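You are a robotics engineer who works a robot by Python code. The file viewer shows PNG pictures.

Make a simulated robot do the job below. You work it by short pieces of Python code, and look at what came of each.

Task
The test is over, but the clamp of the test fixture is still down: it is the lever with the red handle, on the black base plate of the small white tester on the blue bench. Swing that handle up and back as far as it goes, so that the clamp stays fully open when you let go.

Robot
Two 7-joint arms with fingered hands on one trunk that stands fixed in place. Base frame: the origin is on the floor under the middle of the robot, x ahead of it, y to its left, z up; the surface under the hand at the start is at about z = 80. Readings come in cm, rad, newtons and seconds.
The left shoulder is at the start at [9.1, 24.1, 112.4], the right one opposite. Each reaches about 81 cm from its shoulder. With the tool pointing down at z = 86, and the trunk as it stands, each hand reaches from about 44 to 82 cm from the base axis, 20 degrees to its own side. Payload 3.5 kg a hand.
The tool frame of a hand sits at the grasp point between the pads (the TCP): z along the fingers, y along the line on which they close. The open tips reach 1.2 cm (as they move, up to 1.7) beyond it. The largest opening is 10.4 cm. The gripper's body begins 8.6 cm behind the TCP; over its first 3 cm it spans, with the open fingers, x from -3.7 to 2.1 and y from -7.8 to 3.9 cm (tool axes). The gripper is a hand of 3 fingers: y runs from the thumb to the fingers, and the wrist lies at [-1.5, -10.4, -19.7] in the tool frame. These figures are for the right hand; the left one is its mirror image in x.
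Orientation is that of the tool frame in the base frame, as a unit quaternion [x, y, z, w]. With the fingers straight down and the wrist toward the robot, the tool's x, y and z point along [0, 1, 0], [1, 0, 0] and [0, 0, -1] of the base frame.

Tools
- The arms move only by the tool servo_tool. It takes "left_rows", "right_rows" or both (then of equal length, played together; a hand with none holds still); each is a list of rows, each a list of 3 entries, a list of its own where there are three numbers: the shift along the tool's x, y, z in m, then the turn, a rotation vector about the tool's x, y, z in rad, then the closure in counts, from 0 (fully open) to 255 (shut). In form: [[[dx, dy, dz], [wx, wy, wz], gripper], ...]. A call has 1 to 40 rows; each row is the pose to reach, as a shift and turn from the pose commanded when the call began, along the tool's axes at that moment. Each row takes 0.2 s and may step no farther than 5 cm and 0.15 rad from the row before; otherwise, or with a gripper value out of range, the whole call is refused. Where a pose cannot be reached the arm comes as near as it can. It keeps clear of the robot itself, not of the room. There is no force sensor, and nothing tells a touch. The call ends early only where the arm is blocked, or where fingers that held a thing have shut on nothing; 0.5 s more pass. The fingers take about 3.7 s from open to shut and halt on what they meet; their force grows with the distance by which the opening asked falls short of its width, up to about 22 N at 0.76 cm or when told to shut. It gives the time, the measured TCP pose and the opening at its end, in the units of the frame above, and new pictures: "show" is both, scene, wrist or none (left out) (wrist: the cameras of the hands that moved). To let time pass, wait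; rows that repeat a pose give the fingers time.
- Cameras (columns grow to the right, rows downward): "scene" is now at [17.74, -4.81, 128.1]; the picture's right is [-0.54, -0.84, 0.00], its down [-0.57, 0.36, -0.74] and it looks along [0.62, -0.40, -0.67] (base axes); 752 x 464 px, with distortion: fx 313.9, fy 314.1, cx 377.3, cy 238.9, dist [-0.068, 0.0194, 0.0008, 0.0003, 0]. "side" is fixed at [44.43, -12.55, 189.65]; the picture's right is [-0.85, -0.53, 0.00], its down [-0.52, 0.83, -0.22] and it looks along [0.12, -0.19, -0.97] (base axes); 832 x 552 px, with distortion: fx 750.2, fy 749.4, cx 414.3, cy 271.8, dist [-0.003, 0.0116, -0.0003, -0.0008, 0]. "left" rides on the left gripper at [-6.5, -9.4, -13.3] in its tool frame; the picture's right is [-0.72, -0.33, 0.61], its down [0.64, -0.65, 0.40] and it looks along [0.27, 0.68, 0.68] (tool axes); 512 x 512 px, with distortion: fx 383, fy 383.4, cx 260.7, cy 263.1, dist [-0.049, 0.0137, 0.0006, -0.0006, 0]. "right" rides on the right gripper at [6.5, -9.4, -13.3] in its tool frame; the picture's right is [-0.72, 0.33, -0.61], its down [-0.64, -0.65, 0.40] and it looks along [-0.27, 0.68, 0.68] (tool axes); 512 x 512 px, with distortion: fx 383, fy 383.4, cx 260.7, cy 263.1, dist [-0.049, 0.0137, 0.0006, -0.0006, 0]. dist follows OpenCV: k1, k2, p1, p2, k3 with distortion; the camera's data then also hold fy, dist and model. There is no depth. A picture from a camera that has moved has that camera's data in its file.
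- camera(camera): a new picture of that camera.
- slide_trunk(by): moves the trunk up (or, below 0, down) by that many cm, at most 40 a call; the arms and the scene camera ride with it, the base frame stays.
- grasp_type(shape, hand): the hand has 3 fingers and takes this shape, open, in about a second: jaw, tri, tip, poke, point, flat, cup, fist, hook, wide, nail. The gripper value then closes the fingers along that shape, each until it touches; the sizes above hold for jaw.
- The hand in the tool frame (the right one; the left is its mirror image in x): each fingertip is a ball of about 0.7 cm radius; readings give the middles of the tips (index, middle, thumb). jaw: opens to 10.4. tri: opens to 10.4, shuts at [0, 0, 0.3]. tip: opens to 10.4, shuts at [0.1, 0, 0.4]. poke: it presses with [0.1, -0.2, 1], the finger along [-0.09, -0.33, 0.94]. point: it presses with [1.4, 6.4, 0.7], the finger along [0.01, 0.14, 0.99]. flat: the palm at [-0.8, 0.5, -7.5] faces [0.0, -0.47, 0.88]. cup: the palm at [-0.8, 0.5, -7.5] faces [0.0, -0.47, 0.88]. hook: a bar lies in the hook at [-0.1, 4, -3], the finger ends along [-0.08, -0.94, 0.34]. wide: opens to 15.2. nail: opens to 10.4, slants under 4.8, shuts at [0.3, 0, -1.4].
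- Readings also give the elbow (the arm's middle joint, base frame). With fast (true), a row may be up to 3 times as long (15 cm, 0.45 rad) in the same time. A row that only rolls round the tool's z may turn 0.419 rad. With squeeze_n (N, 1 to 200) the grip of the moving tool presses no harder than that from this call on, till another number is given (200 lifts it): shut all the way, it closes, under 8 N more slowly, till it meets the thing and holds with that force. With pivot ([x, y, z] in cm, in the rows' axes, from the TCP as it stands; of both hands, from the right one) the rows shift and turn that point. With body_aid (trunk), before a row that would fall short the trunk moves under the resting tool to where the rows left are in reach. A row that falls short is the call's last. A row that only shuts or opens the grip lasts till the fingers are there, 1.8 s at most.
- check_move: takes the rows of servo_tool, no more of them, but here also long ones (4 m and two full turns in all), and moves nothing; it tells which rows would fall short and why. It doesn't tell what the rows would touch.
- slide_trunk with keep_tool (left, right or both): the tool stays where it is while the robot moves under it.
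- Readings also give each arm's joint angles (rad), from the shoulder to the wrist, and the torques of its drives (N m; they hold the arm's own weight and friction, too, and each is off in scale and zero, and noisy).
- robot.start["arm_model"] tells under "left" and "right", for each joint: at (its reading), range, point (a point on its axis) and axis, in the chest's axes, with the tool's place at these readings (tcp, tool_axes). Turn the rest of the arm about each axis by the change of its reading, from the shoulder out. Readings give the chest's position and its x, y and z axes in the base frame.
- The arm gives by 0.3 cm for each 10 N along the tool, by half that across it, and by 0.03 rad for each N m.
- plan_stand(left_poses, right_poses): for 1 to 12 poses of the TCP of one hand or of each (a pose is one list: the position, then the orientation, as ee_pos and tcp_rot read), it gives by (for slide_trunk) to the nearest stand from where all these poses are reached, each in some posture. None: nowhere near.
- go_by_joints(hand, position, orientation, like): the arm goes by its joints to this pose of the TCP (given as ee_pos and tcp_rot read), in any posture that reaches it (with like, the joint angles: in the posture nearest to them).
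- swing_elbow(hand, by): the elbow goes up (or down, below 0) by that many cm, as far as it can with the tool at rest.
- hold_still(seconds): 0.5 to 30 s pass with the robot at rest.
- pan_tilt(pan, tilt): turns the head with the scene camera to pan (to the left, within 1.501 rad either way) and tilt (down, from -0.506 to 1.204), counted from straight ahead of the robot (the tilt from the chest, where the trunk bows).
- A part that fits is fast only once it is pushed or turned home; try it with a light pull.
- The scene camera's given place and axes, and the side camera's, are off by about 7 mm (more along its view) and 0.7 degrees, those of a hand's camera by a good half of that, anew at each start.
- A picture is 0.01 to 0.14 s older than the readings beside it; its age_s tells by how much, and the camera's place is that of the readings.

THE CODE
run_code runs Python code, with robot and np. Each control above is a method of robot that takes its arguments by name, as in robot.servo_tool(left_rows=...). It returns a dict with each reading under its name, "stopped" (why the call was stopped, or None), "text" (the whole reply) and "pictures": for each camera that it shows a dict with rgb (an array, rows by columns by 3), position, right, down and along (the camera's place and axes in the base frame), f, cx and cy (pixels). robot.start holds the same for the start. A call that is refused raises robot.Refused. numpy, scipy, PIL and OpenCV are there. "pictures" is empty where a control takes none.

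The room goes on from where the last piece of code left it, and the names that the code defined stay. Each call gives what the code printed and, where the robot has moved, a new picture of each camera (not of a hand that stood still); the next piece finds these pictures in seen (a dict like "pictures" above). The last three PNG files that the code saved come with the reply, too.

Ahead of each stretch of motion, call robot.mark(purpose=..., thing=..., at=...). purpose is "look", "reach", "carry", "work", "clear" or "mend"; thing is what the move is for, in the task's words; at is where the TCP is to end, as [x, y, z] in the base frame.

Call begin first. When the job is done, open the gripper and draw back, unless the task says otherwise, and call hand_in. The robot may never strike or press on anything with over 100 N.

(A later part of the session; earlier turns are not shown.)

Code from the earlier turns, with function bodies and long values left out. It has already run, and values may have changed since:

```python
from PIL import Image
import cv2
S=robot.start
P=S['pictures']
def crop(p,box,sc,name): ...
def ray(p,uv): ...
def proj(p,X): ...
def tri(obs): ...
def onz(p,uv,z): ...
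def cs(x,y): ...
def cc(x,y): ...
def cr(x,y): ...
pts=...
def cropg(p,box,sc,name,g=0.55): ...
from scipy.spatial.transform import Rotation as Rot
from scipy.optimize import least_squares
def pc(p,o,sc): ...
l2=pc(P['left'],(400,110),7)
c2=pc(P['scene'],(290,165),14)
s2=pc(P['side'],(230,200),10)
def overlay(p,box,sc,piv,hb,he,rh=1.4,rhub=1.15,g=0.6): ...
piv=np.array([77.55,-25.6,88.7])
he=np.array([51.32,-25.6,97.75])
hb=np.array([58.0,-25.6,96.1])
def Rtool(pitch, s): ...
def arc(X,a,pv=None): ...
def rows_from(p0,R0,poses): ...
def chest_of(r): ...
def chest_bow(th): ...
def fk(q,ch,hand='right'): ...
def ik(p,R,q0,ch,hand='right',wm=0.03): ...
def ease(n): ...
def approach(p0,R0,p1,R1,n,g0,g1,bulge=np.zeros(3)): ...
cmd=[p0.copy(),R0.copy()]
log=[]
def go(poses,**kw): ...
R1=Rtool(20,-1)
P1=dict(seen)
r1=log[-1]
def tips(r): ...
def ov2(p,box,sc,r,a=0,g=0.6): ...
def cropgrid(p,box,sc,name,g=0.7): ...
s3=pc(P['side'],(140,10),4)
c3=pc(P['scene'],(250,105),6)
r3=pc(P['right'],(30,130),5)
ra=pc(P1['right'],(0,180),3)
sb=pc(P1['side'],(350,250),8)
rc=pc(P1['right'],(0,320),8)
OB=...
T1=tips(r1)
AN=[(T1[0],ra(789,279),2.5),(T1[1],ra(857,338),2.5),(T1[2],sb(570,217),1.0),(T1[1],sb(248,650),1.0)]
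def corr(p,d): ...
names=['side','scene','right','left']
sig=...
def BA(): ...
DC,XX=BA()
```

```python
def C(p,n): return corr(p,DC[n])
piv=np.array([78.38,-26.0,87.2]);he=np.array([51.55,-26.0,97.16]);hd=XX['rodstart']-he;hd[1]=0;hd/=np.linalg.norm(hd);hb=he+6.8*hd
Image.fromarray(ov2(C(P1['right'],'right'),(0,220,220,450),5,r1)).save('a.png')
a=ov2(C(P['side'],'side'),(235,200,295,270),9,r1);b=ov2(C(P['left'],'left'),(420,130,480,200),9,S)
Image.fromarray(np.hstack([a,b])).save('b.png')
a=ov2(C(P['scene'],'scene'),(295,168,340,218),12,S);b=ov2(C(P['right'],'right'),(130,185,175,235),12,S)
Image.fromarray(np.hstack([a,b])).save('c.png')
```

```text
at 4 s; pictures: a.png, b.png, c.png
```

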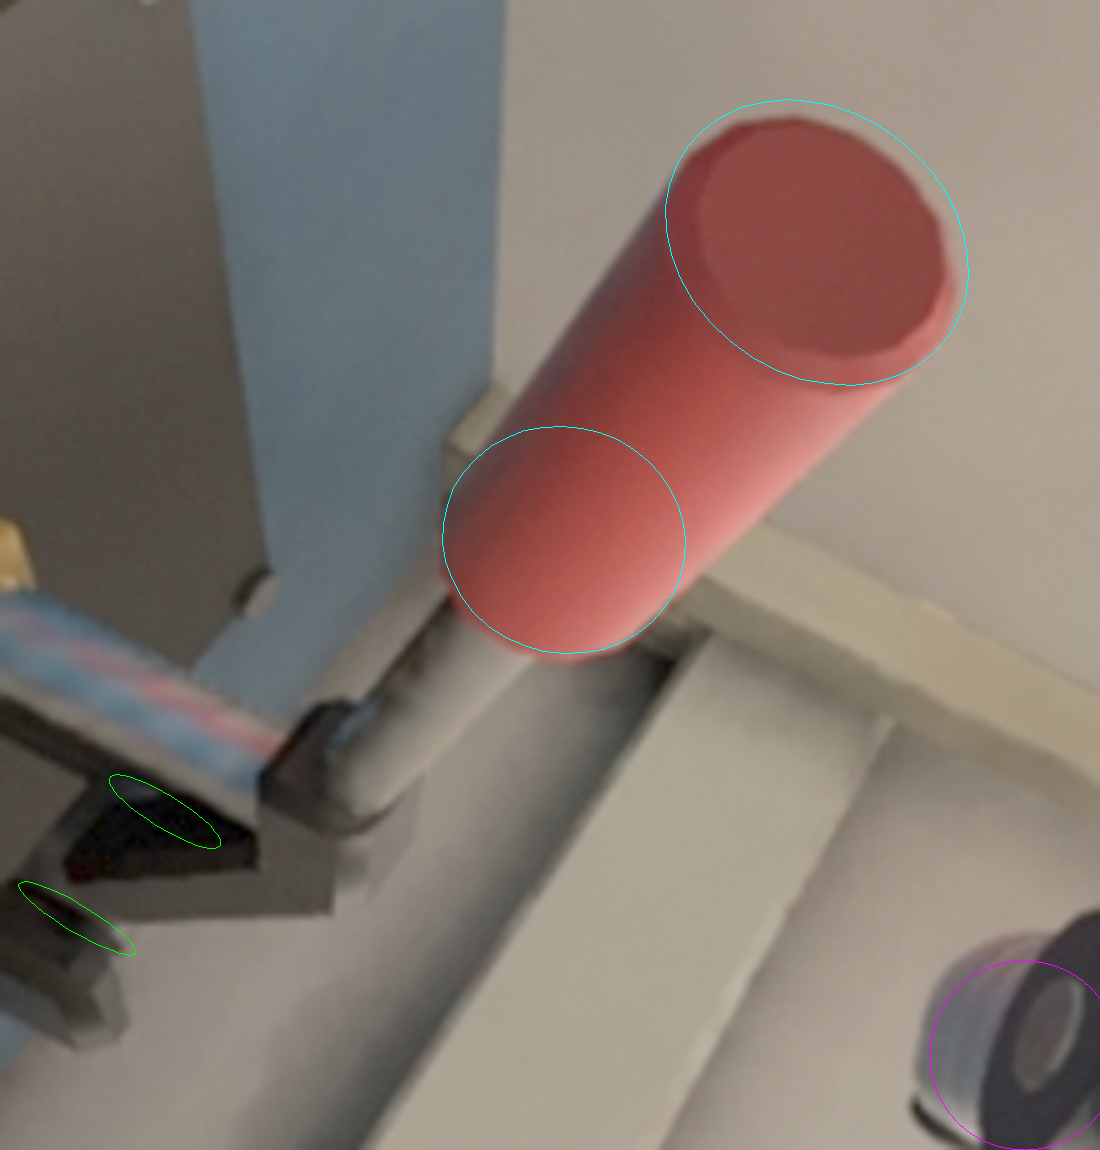

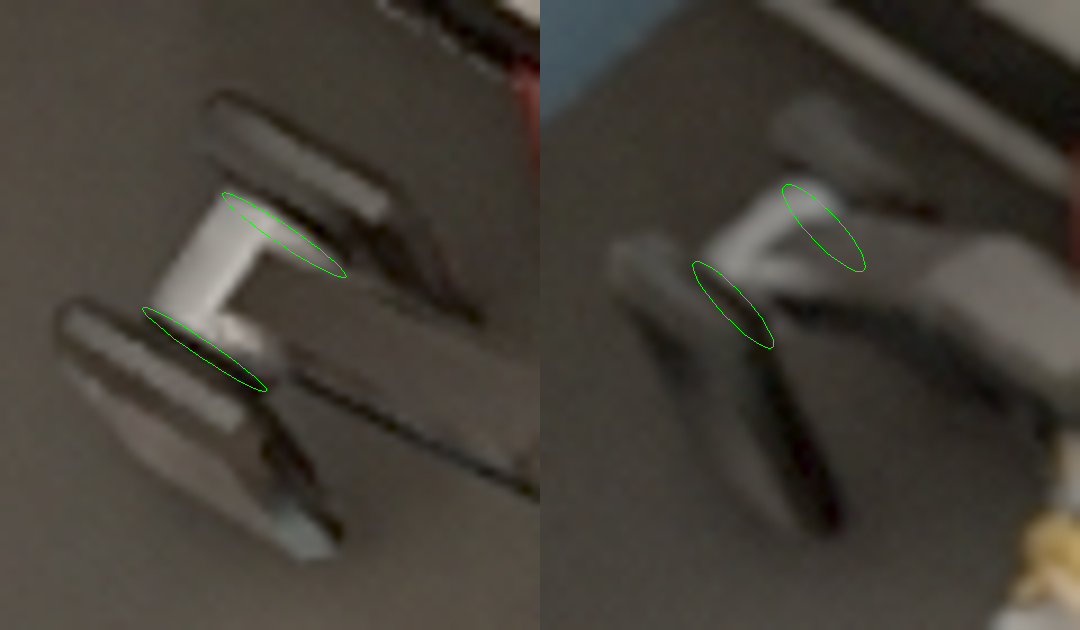

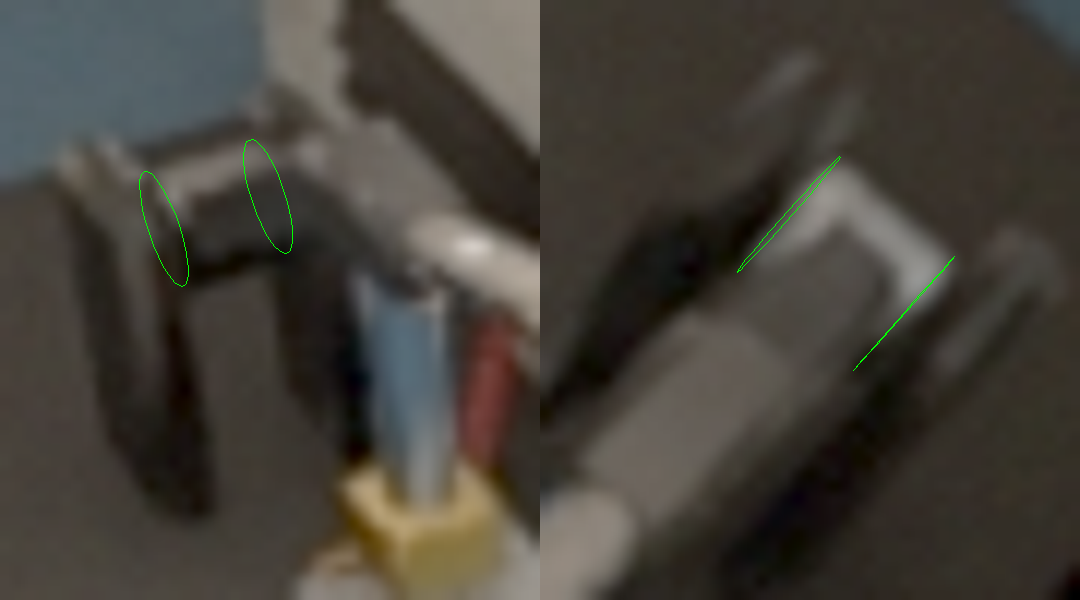

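```python
piv=np.array([78.38,-26.0,87.25])
G=he+3.4*hd;off=np.array([-0.2,0,0.38])
tg=G-R1@off;print(G,tg,np.linalg.norm(G-piv))
robot.mark(purpose='reach',thing='the red handle of the clamp',at=tg.tolist())
a=cmd[0].copy()
poses=[(a+(tg-a)*u,R1,g) for u,g in zip((0.25,0.55,0.85,1.0),(103,116,129,142))]+[(tg,R1,255)]
r=go(poses,squeeze_n=14,show='both')
Image.fromarray(ov2(C(r['pictures']['right'],'right'),(80,200,400,500),3,r)).save('a.png')
```

```text
[ 54.82 -26.    96.23] [ 54.4  -26.    96.18] 25.21341947138005
time: 7.4
left_ee_pos: [40.98, -2.0, 133.29]
left_tcp_rot: [0.707, 0.707, 0.0, 0.0]
left_width: 10.35
left_shape: jaw
left_fingertips: [[-0.62, 5.79, 0.25], [1.13, 5.94, 0.37], [-0.04, -5.85, 0.15]]
left_joint angles: [2.641, 0.009, -1.192, 1.131, -1.52, 2.007, -1.967]
left_joint torques: [7.08, 2.28, 2.14, -2.74, -0.43, -0.41, 0.0]
left_elbow: [27.67, 21.67, 135.99]
right_ee_pos: [54.18, -25.9, 96.15]
right_tcp_rot: [0.001, 0.82, 0.001, 0.572]
right_width: 1.38
right_shape: jaw
right_fingertips: [[0.66, 1.21, 0.53], [-1.09, 1.42, 0.38], [-0.05, -1.74, 0.29]]
right_joint angles: [1.41, 1.456, -1.494, 2.225, 0.454, -0.138, -0.412]
right_joint torques: [6.95, 3.38, 6.47, 0.49, -0.14, 0.31, 0.0]
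right_elbow: [15.23, -53.58, 110.16]
right joints allow a turn about the tool's z of: [0.0, 0.0]
trunk travel left (down, up): [-22.2, 53.2]
chest position: [7.13, -0.04, 112.88]
chest axes: [[0.9801, 0.0, -0.1986], [0.0, 1.0, -0.0001], [0.1986, 0.0001, 0.9801]]
head pan, tilt: [-0.569, 0.74]
cmd [ 54.4  -26.    96.18] err [-0.22  0.1  -0.03] stopped None
at 7 s; pictures: scene, right, side, a.png
```

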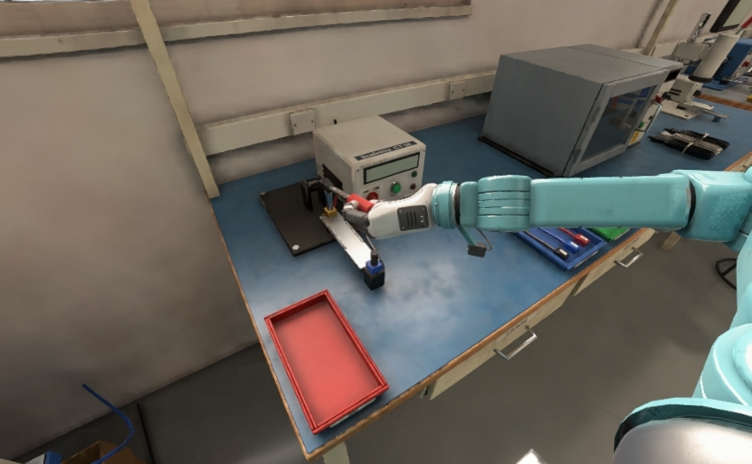

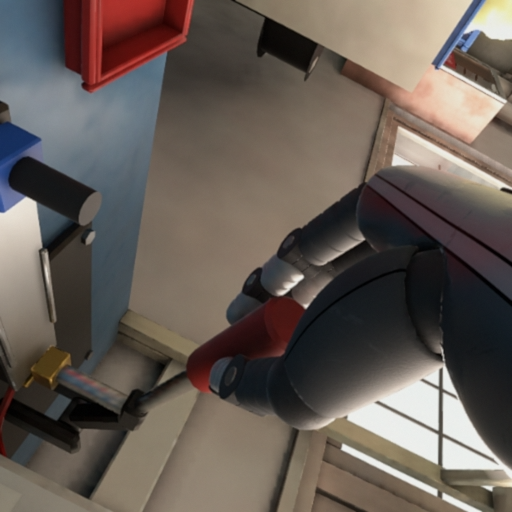

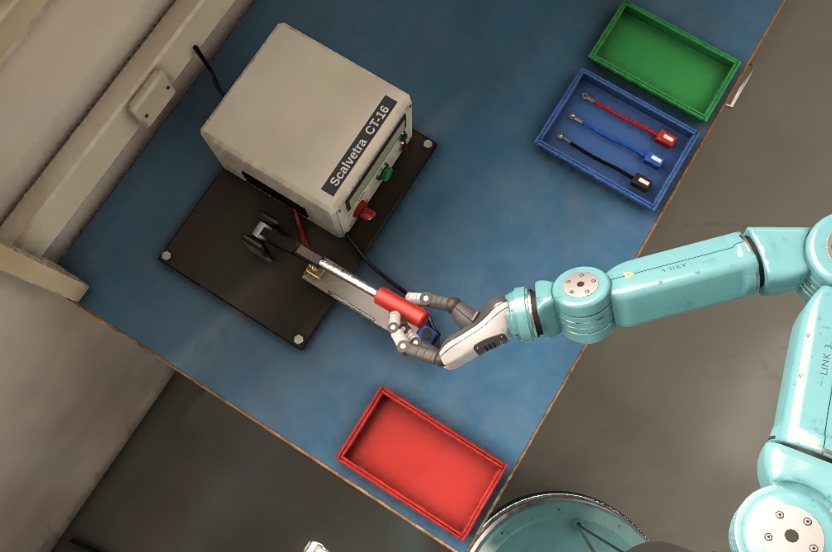

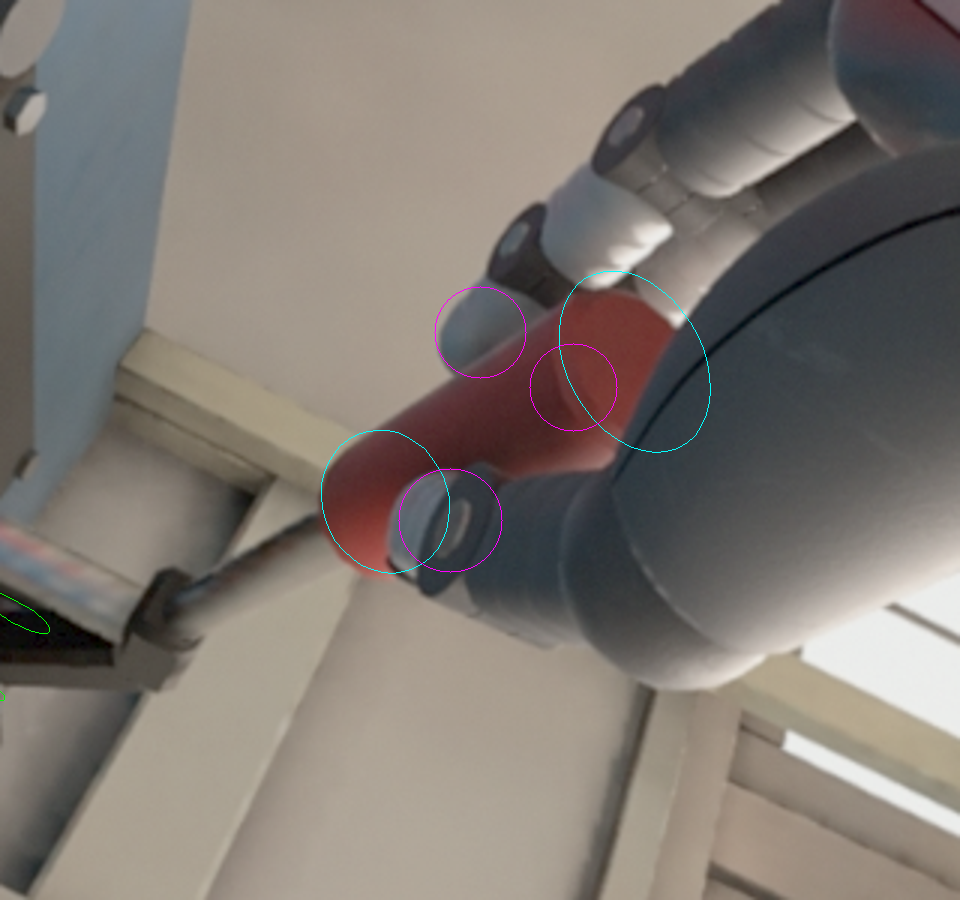

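```python
def pose_at(a,pitch=20,g=255):
    R=Rtool(pitch,-1);return (arc(G,a)-R@off,R,g)
def redmask(rgb):
    x=rgb.astype(float);return (x[...,0]>1.55*x[...,1])&(x[...,0]>1.55*x[...,2])&(x[...,0]>25)
def lever_angle(pics,guess):
    p=C(pics['side'],'side');m=redmask(p['rgb']);out=[]
    th=np.linspace(0,2*np.pi,24);An=np.arange(guess-25,guess+25,0.25)
    for a in An:
        b,e=arc(hb,a),arc(he,a);h=(e-b)/np.linalg.norm(e-b);u=np.array([0,1.,0]);w=np.cross(h,u)
        ring=1.15*(np.outer(np.cos(th),u)+np.outer(np.sin(th),w))
        uv=proj(p,np.vstack([b+ring,e+ring]));im=np.zeros(m.shape,np.uint8)
        cv2.fillConvexPoly(im,cv2.convexHull((uv*16).round().astype(np.int32)),1,8,4)
        out.append((m&(im>0)).sum()-0.3*(~m&(im>0)).sum())
    return An[np.argmax(out)]
def show(r,a):
    pics=r['pictures'];pics['side']=robot.camera(camera='side')['pictures']['side']
    m=lever_angle(pics,a);print('lever angle',m,'commanded',a)
    Image.fromarray(ov2(C(pics['right'],'right'),(80,200,400,512),3,r,m)).save('a.png')
    u,v=proj(pics['side'],arc(G,a))[0].astype(int)
    Image.fromarray(ov2(C(pics['side'],'side'),(u-70,v-60,u+90,v+90),6,r,m,g=0.9)).save('b.png')
    return m
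poses=[pose_at(a) for a in (1,3,6,9.5,13,17,21,25,28)]
robot.mark(purpose='work',thing='the red handle of the clamp',at=poses[-1][0].tolist())
r=go(poses,show='both');show(r,28)
```

```text
time: 9.7
left_ee_pos: [40.96, -1.99, 133.29]
left_tcp_rot: [0.707, 0.707, 0.0, 0.0]
left_width: 10.35
left_shape: jaw
left_fingertips: [[-0.62, 5.79, 0.25], [1.13, 5.94, 0.37], [-0.04, -5.85, 0.15]]
left_joint angles: [2.639, 0.01, -1.192, 1.131, -1.52, 2.007, -1.967]
left_joint torques: [7.03, 2.32, 2.31, -2.91, -0.45, -0.41, -0.06]
left_elbow: [27.67, 21.67, 135.99]
right_ee_pos: [61.13, -25.88, 106.22]
right_tcp_rot: [-0.001, 0.82, 0.001, 0.572]
right_width: 1.3
right_shape: jaw
right_fingertips: [[0.64, 1.14, 0.4], [-0.97, 1.36, 0.49], [-0.05, -1.74, 0.29]]
right_joint angles: [2.159, 1.272, -1.953, 1.993, 1.592, -0.225, -1.274]
right_joint torques: [9.62, -2.25, 7.14, -2.53, -0.44, 0.98, -0.11]
right_elbow: [20.15, -52.25, 115.69]
right joints allow a turn about the tool's z of: [0.0, -3.665]
trunk travel left (down, up): [-22.2, 53.2]
chest position: [7.1, -0.03, 112.88]
chest axes: [[0.9801, 0.0, -0.1983], [0.0, 1.0, -0.0002], [0.1983, 0.0002, 0.9801]]
head pan, tilt: [-0.569, 0.74]
cmd [ 61.37 -26.   106.18] err [-0.24  0.12  0.04] stopped None
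lever angle 28.0 commanded 28
at 10 s; pictures: scene, right, side, a.png, b.png
```

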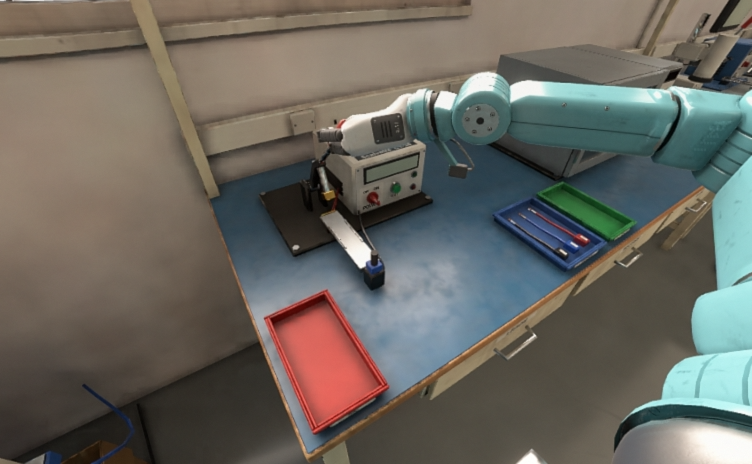

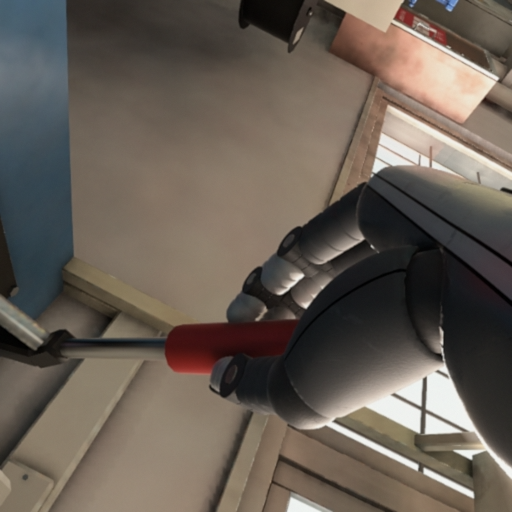

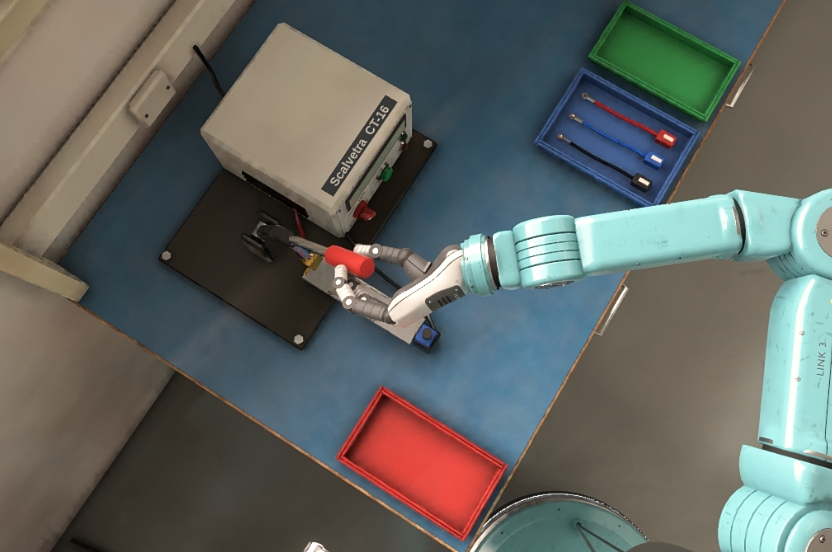

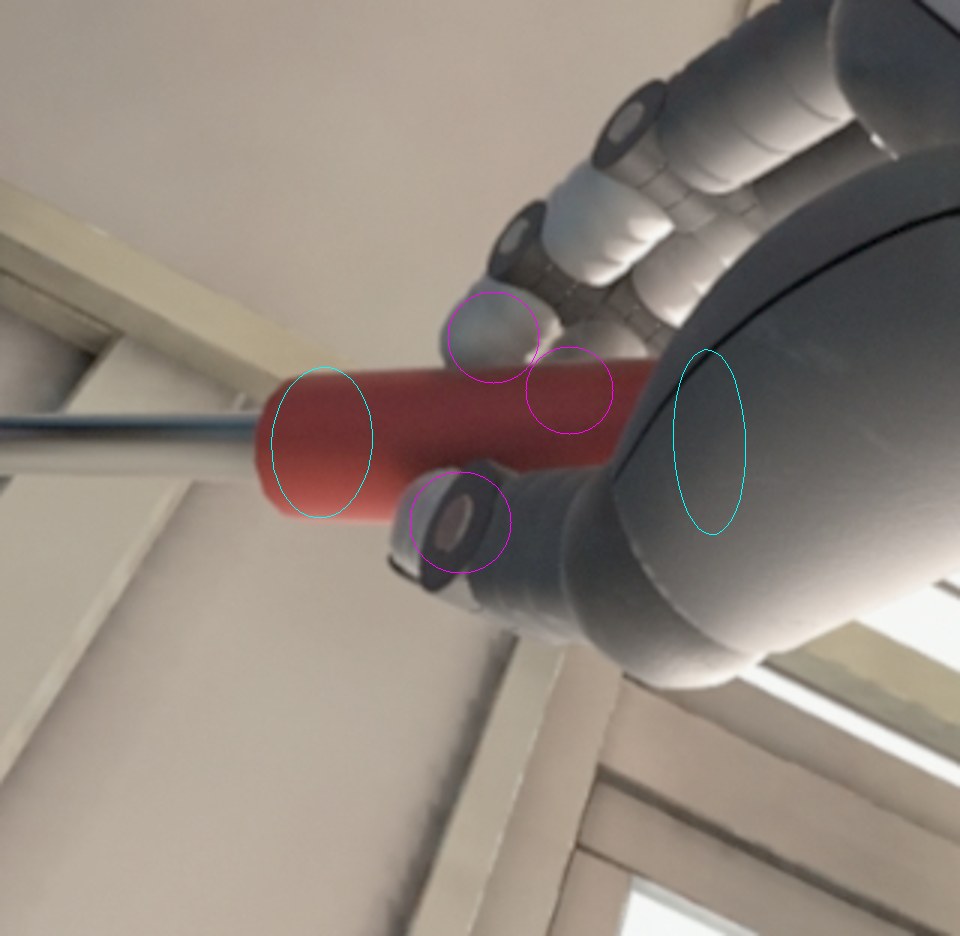

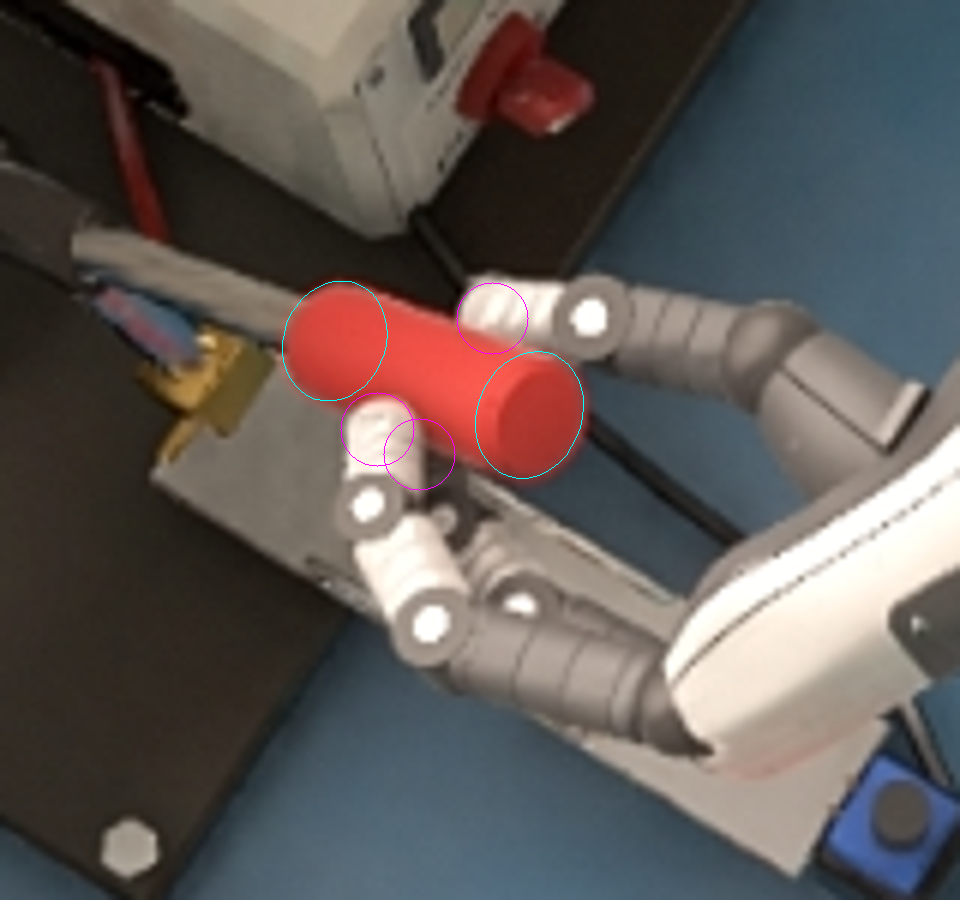

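```python
poses=[pose_at(a) for a in (30,33.5,37.5,41.5,45.5,49.5,53,56,58)]
robot.mark(purpose='work',thing='the red handle of the clamp',at=poses[-1][0].tolist())
r=go(poses,show='both');show(r,58)
```

```text
time: 11.9
left_ee_pos: [40.58, -2.06, 133.5]
left_tcp_rot: [0.707, 0.707, 0.001, 0.001]
left_width: 10.35
left_shape: jaw
left_fingertips: [[-0.62, 5.79, 0.25], [1.13, 5.94, 0.37], [-0.04, -5.85, 0.15]]
left_joint angles: [2.641, 0.009, -1.192, 1.129, -1.52, 2.007, -1.967]
left_joint torques: [6.68, 2.2, 2.05, -3.07, -0.46, -0.4, -0.03]
left_elbow: [27.67, 21.67, 135.99]
right_ee_pos: [72.1, -25.95, 111.82]
right_tcp_rot: [-0.003, 0.822, -0.001, 0.57]
right_width: 1.13
right_shape: jaw
right_fingertips: [[0.59, 0.4, 0.19], [-1.09, 1.29, 0.24], [0.54, -0.73, 0.04]]
right_joint angles: [1.984, 0.942, -1.641, 1.426, 2.124, -0.45, -1.812]
right_joint torques: [15.49, -1.85, 9.08, -5.98, -1.01, 4.46, -0.57]
right_elbow: [28.84, -46.86, 116.35]
right joints allow a turn about the tool's z of: [6.283, -3.491]
trunk travel left (down, up): [-22.2, 53.2]
chest position: [6.82, 0.07, 112.79]
chest axes: [[0.9805, 0.0, -0.1965], [0.0, 1.0, 0.0], [0.1965, 0.0, 0.9805]]
head pan, tilt: [-0.569, 0.74]
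cmd [ 73.09 -26.   111.93] err [-0.99  0.05 -0.11] stopped None
lever angle 58.5 commanded 58
at 12 s; pictures: scene, right, side, a.png, b.png
```

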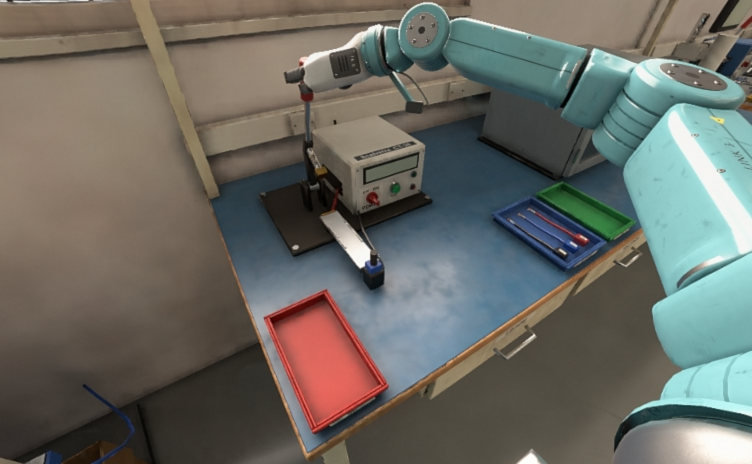

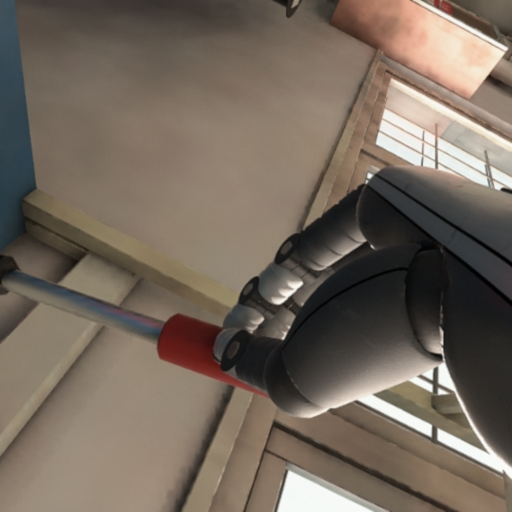

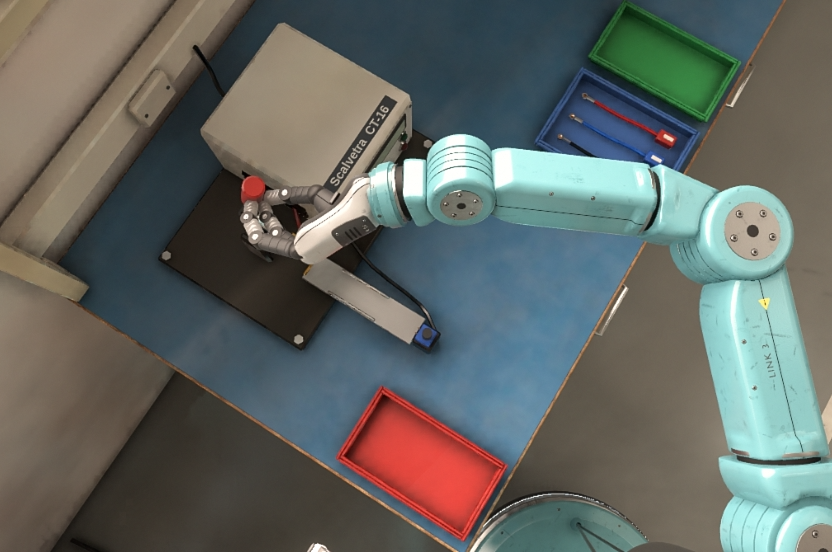

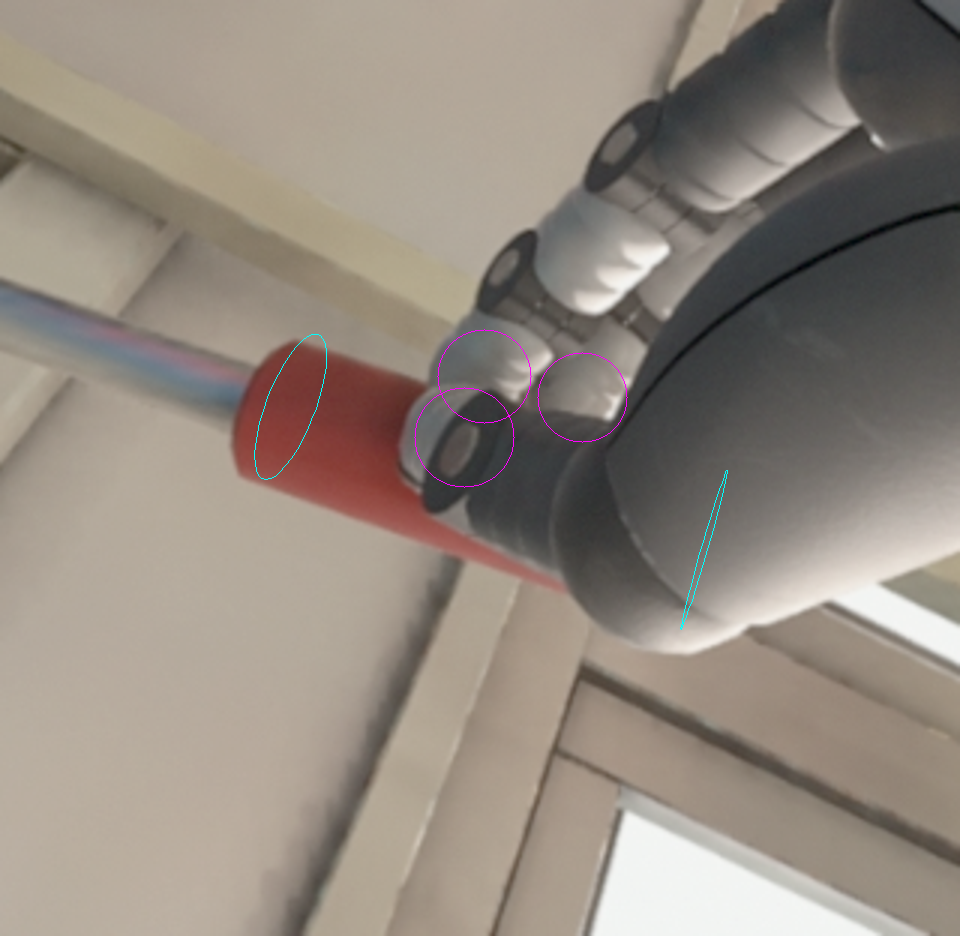

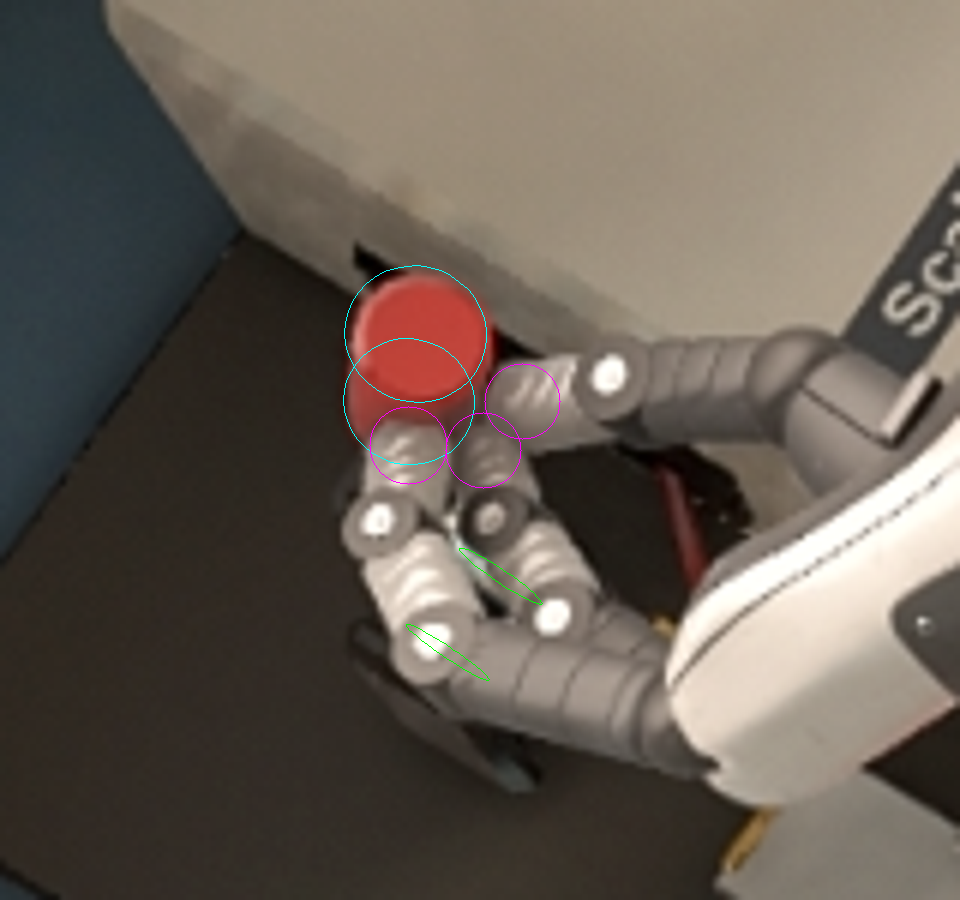

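```python
def jac(r):
    q=np.array(r['right_joint angles']);ch=chest_of(r);p,R,pp=fk(q,ch);J=[];Gm=[]
    def hs(q):
        p,R,pp=fk(q,ch);return p,np.array([pp[3][2],pp[5][2],(p+R@[0,-5,-11])[2]])
    a,h=hs(q)
    for i in range(7):
        d=np.zeros(7);d[i]=1e-4;b,h2=hs(q+d);J.append((b-a)/1e-2);Gm.append((h2-h)/1e-2*9.81)
    return np.array(J),np.array(Gm),np.array(r['right_joint torques'])
A=[jac(x) for x in (S,log[0])]
m=np.linalg.lstsq(np.vstack([a[1] for a in A]),np.concatenate([a[2] for a in A]),rcond=None)[0];print(m)
def force(x):
    J,Gm,t=jac(x);F=np.linalg.lstsq(J,t-Gm@m,rcond=None)[0];return F,(t-Gm@m-J@F)
for x in [S]+log: print(x['time'],*force(x))
P2=dict(seen)
cropg(P2['scene'],(270,50,380,230),6,'a.png',0.6)
```

```text
[2.36 0.46 1.14]
0.0 [-0.43  0.12  0.47] [-0.18  0.04  0.27  0.07 -0.06 -0.   -0.08]
4.2 [-2.52 -0.99  0.34] [-0.33  0.01  0.34 -0.03  0.13  0.05  0.04]
7.4 [ 0.68 -1.08  1.18] [-0.19 -0.02  0.26  0.05  0.15 -0.2   0.12]
9.7 [ 4.08 -1.87  1.24] [-0.02 -0.07  0.19 -0.04 -0.03 -0.42  0.09]
11.9 [24.59 -0.02  4.72] [-0.15  0.    0.21 -0.06  0.07 -0.06  0.14]
at 12 s; pictures: a.png
```

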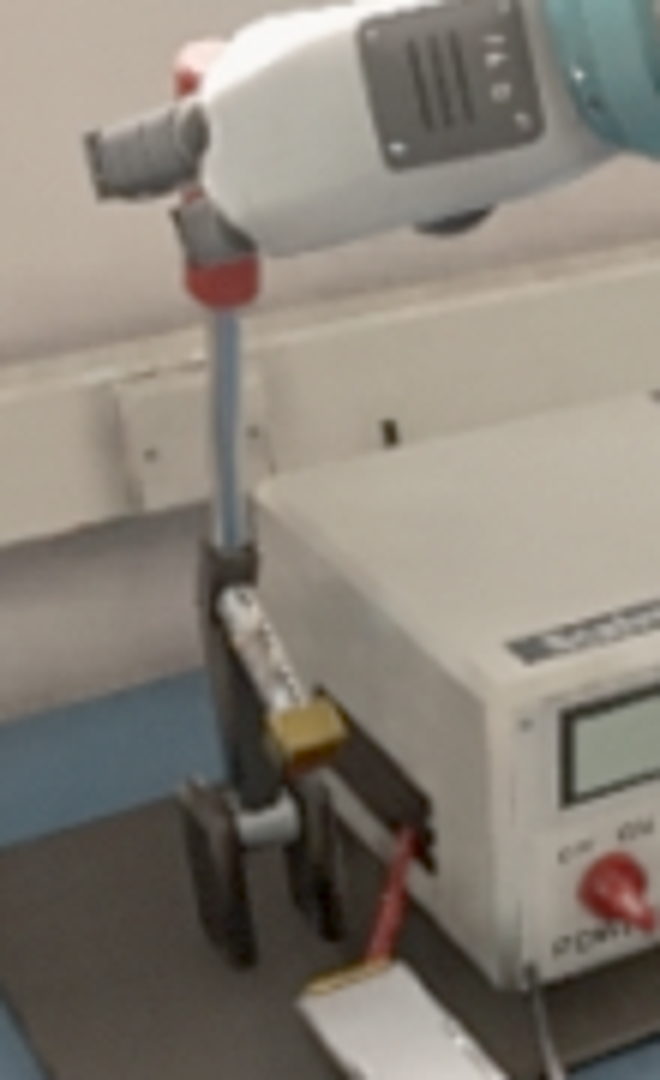

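```python
poses=[pose_at(a,g=g) for a,g in ((57,255),(55.5,235),(54,220),(53,210))]
robot.mark(purpose='clear',thing='the red handle of the clamp',at=poses[-1][0].tolist())
r=go(poses,show='both');show(r,58);print(force(r))
def topc(p):
    x=p['rgb'][165:205,230:280].astype(float);mk=(x[...,0]>150)&(x[...,0]>2*x[...,1]);v,u=np.nonzero(mk);return np.array([u.mean()+230,v.mean()+165]),mk.sum()
print(topc(P2['side']),topc(r['pictures']['side']))
for a in(56,57,58,59): print(a,proj(C(P['side'],'side'),arc(he,a)))
```

```text
time: 13.3
left_ee_pos: [40.98, -1.89, 133.31]
left_tcp_rot: [0.707, 0.707, 0.0, 0.0]
left_width: 10.35
left_shape: jaw
left_fingertips: [[-0.62, 5.79, 0.25], [1.13, 5.94, 0.37], [-0.04, -5.85, 0.15]]
left_joint angles: [2.641, 0.009, -1.192, 1.129, -1.52, 2.007, -1.967]
left_joint torques: [6.88, 1.99, 1.81, -2.88, -0.45, -0.4, -0.03]
left_elbow: [27.67, 21.67, 135.99]
right_ee_pos: [71.04, -25.96, 111.41]
right_tcp_rot: [0.0, 0.819, -0.002, 0.574]
right_width: 1.93
right_shape: jaw
right_fingertips: [[0.59, 1.57, 0.39], [-1.13, 1.57, 0.38], [0.08, -1.64, 0.3]]
right_joint angles: [1.998, 0.995, -1.667, 1.517, 2.066, -0.407, -1.749]
right_joint torques: [11.8, -1.09, 7.0, -0.48, 0.2, 0.83, 0.01]
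right_elbow: [27.53, -47.85, 115.96]
right joints allow a turn about the tool's z of: [6.109, -3.491]
trunk travel left (down, up): [-22.2, 53.2]
chest position: [7.16, -0.04, 112.7]
chest axes: [[0.98, 0.0, -0.199], [0.0, 1.0, 0.0], [0.199, 0.0, 0.98]]
head pan, tilt: [-0.569, 0.74]
cmd [ 70.95 -26.   111.41] err [ 0.09  0.04 -0.  ] stopped None
lever angle 58.25 commanded 58
(array([-1.94, -0.6 ,  0.34]), array([-0.38,  0.05,  0.47, -0.03,  0.06, -0.03,  0.05]))
(array([252.71, 186.64]), np.int64(346)) (array([252.72, 186.9 ]), np.int64(356))
56 [[261.98 191.93]]
57 [[257.91 189.22]]
58 [[253.84 186.53]]
59 [[249.77 183.85]]
at 13 s; pictures: scene, right, left, side, a.png, b.png
```

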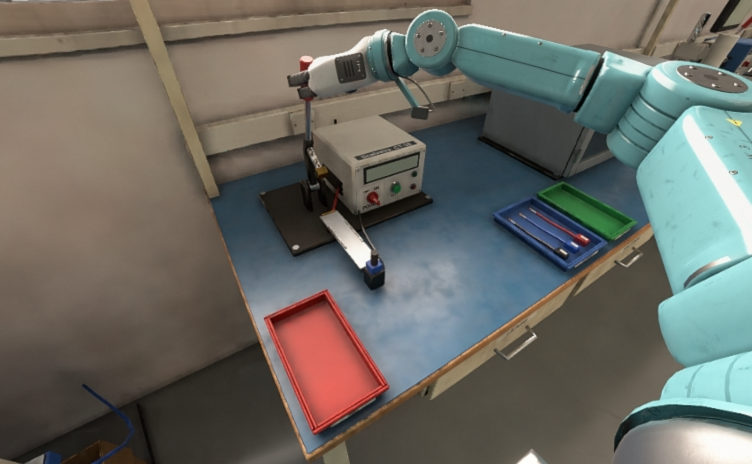

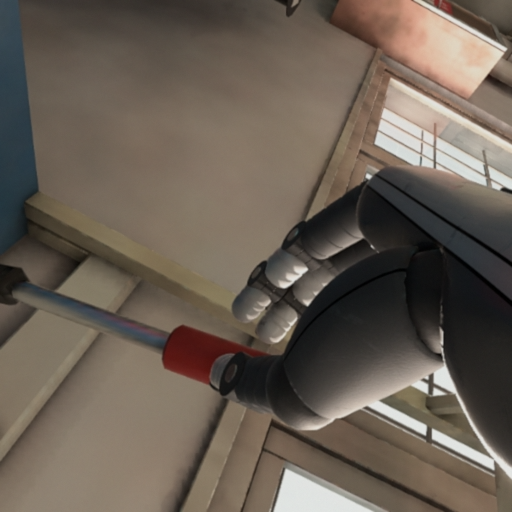

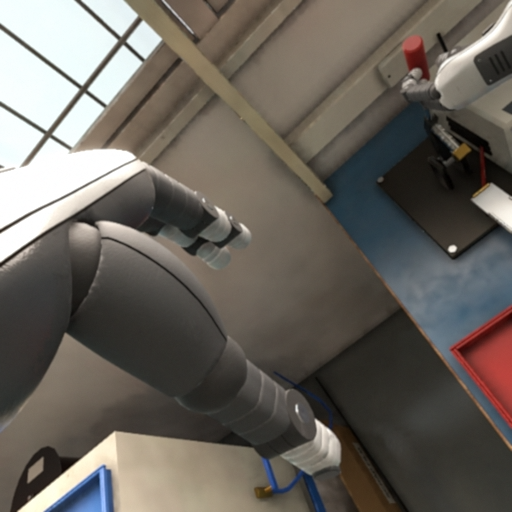

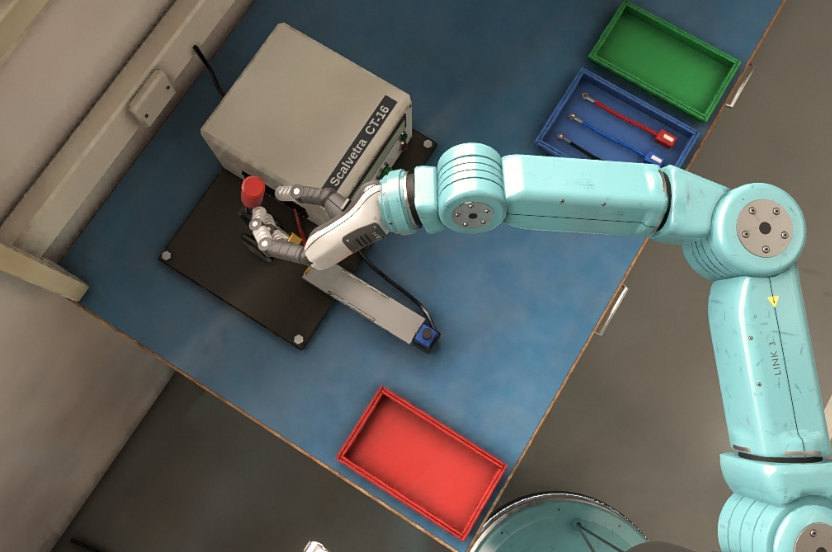

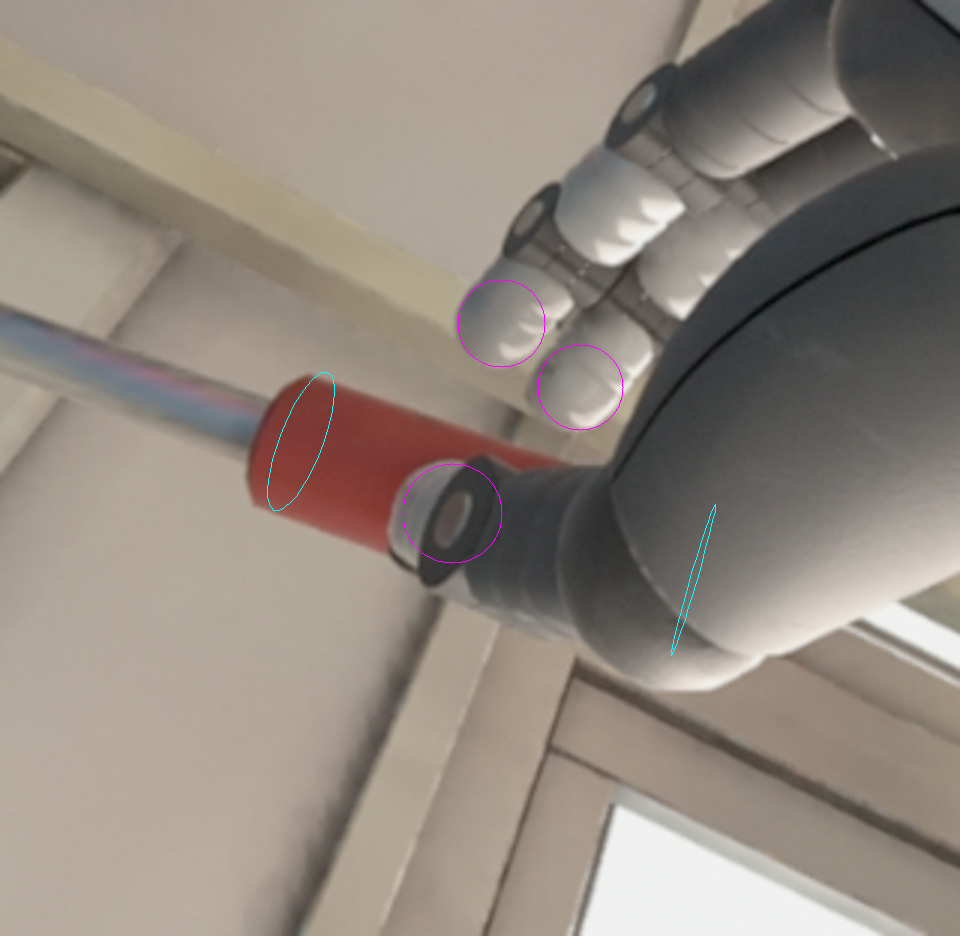

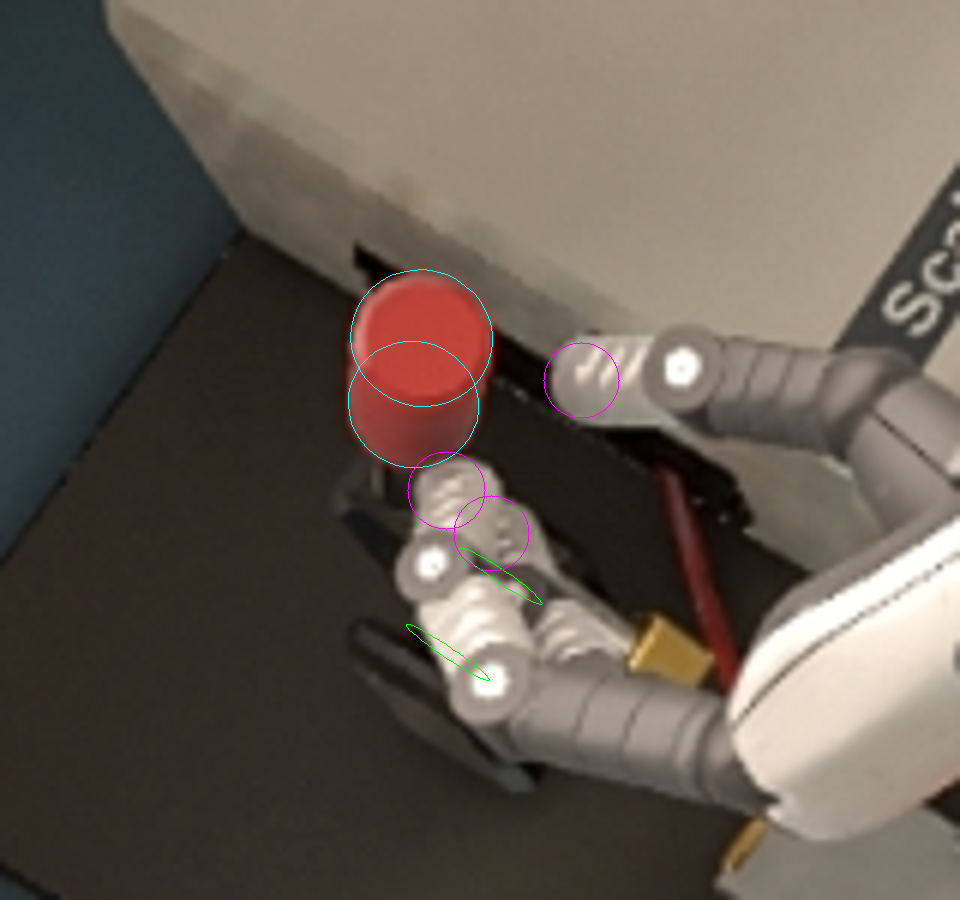

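```python
a=cmd[0].copy();end=np.array([55.0,-29.0,118.0])
poses=[(a+(end-a)*u,R1,max(0,210-15*(i+1))) for i,u in enumerate(ease(14))]
t=robot.check_move(right_rows=rows_from(cmd[0],cmd[1],poses))['text'];print(t)
if 'short' not in t:
    robot.mark(purpose='clear',thing='the red handle of the clamp',at=end.tolist())
    r=go(poses,show='both')
    sd=robot.camera(camera='side')['pictures']
    print(lever_angle(sd,58),topc(sd['side']))
    cropg(r['pictures']['scene'],(250,40,450,300),4,'a.png',0.7)
```

```text
every row is in reach
right fingertips at the last pose, as now bent (base frame): [[55.1, -27.4, 117.3], [55.7, -27.4, 118.9], [55.2, -30.7, 117.9]]
time: 16.5
left_ee_pos: [40.98, -1.89, 133.31]
left_tcp_rot: [0.707, 0.707, 0.0, 0.0]
left_width: 10.35
left_shape: jaw
left_fingertips: [[-0.62, 5.79, 0.25], [1.13, 5.94, 0.37], [-0.04, -5.85, 0.15]]
left_joint angles: [2.642, 0.009, -1.19, 1.126, -1.52, 2.009, -1.969]
left_joint torques: [7.04, 2.44, 2.06, -2.83, -0.43, -0.41, 0.01]
left_elbow: [27.78, 21.45, 136.0]
right_ee_pos: [55.01, -29.09, 117.94]
right_tcp_rot: [0.0, 0.819, -0.001, 0.574]
right_width: 10.26
right_shape: jaw
right_fingertips: [[0.58, 5.77, 0.28], [-1.11, 5.85, 0.41], [-0.02, -5.96, 0.22]]
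right_joint angles: [2.393, 1.438, -1.744, 2.068, 1.864, -0.621, -1.356]
right_joint torques: [6.42, -5.49, 6.07, -1.56, 0.13, 0.92, -0.01]
right_elbow: [15.07, -53.93, 115.73]
right joints allow a turn about the tool's z of: [0.349, -3.491]
trunk travel left (down, up): [-22.2, 53.2]
chest position: [7.17, -0.04, 112.66]
chest axes: [[0.9799, 0.0, -0.1995], [0.0, 1.0, 0.0], [0.1995, 0.0, 0.9799]]
head pan, tilt: [-0.569, 0.74]
cmd [ 55. -29. 118.] err [ 0.01 -0.09 -0.06] stopped None
58.25 (array([252.57, 187.21]), np.int64(370))
at 17 s; pictures: scene, right, side, a.png
```

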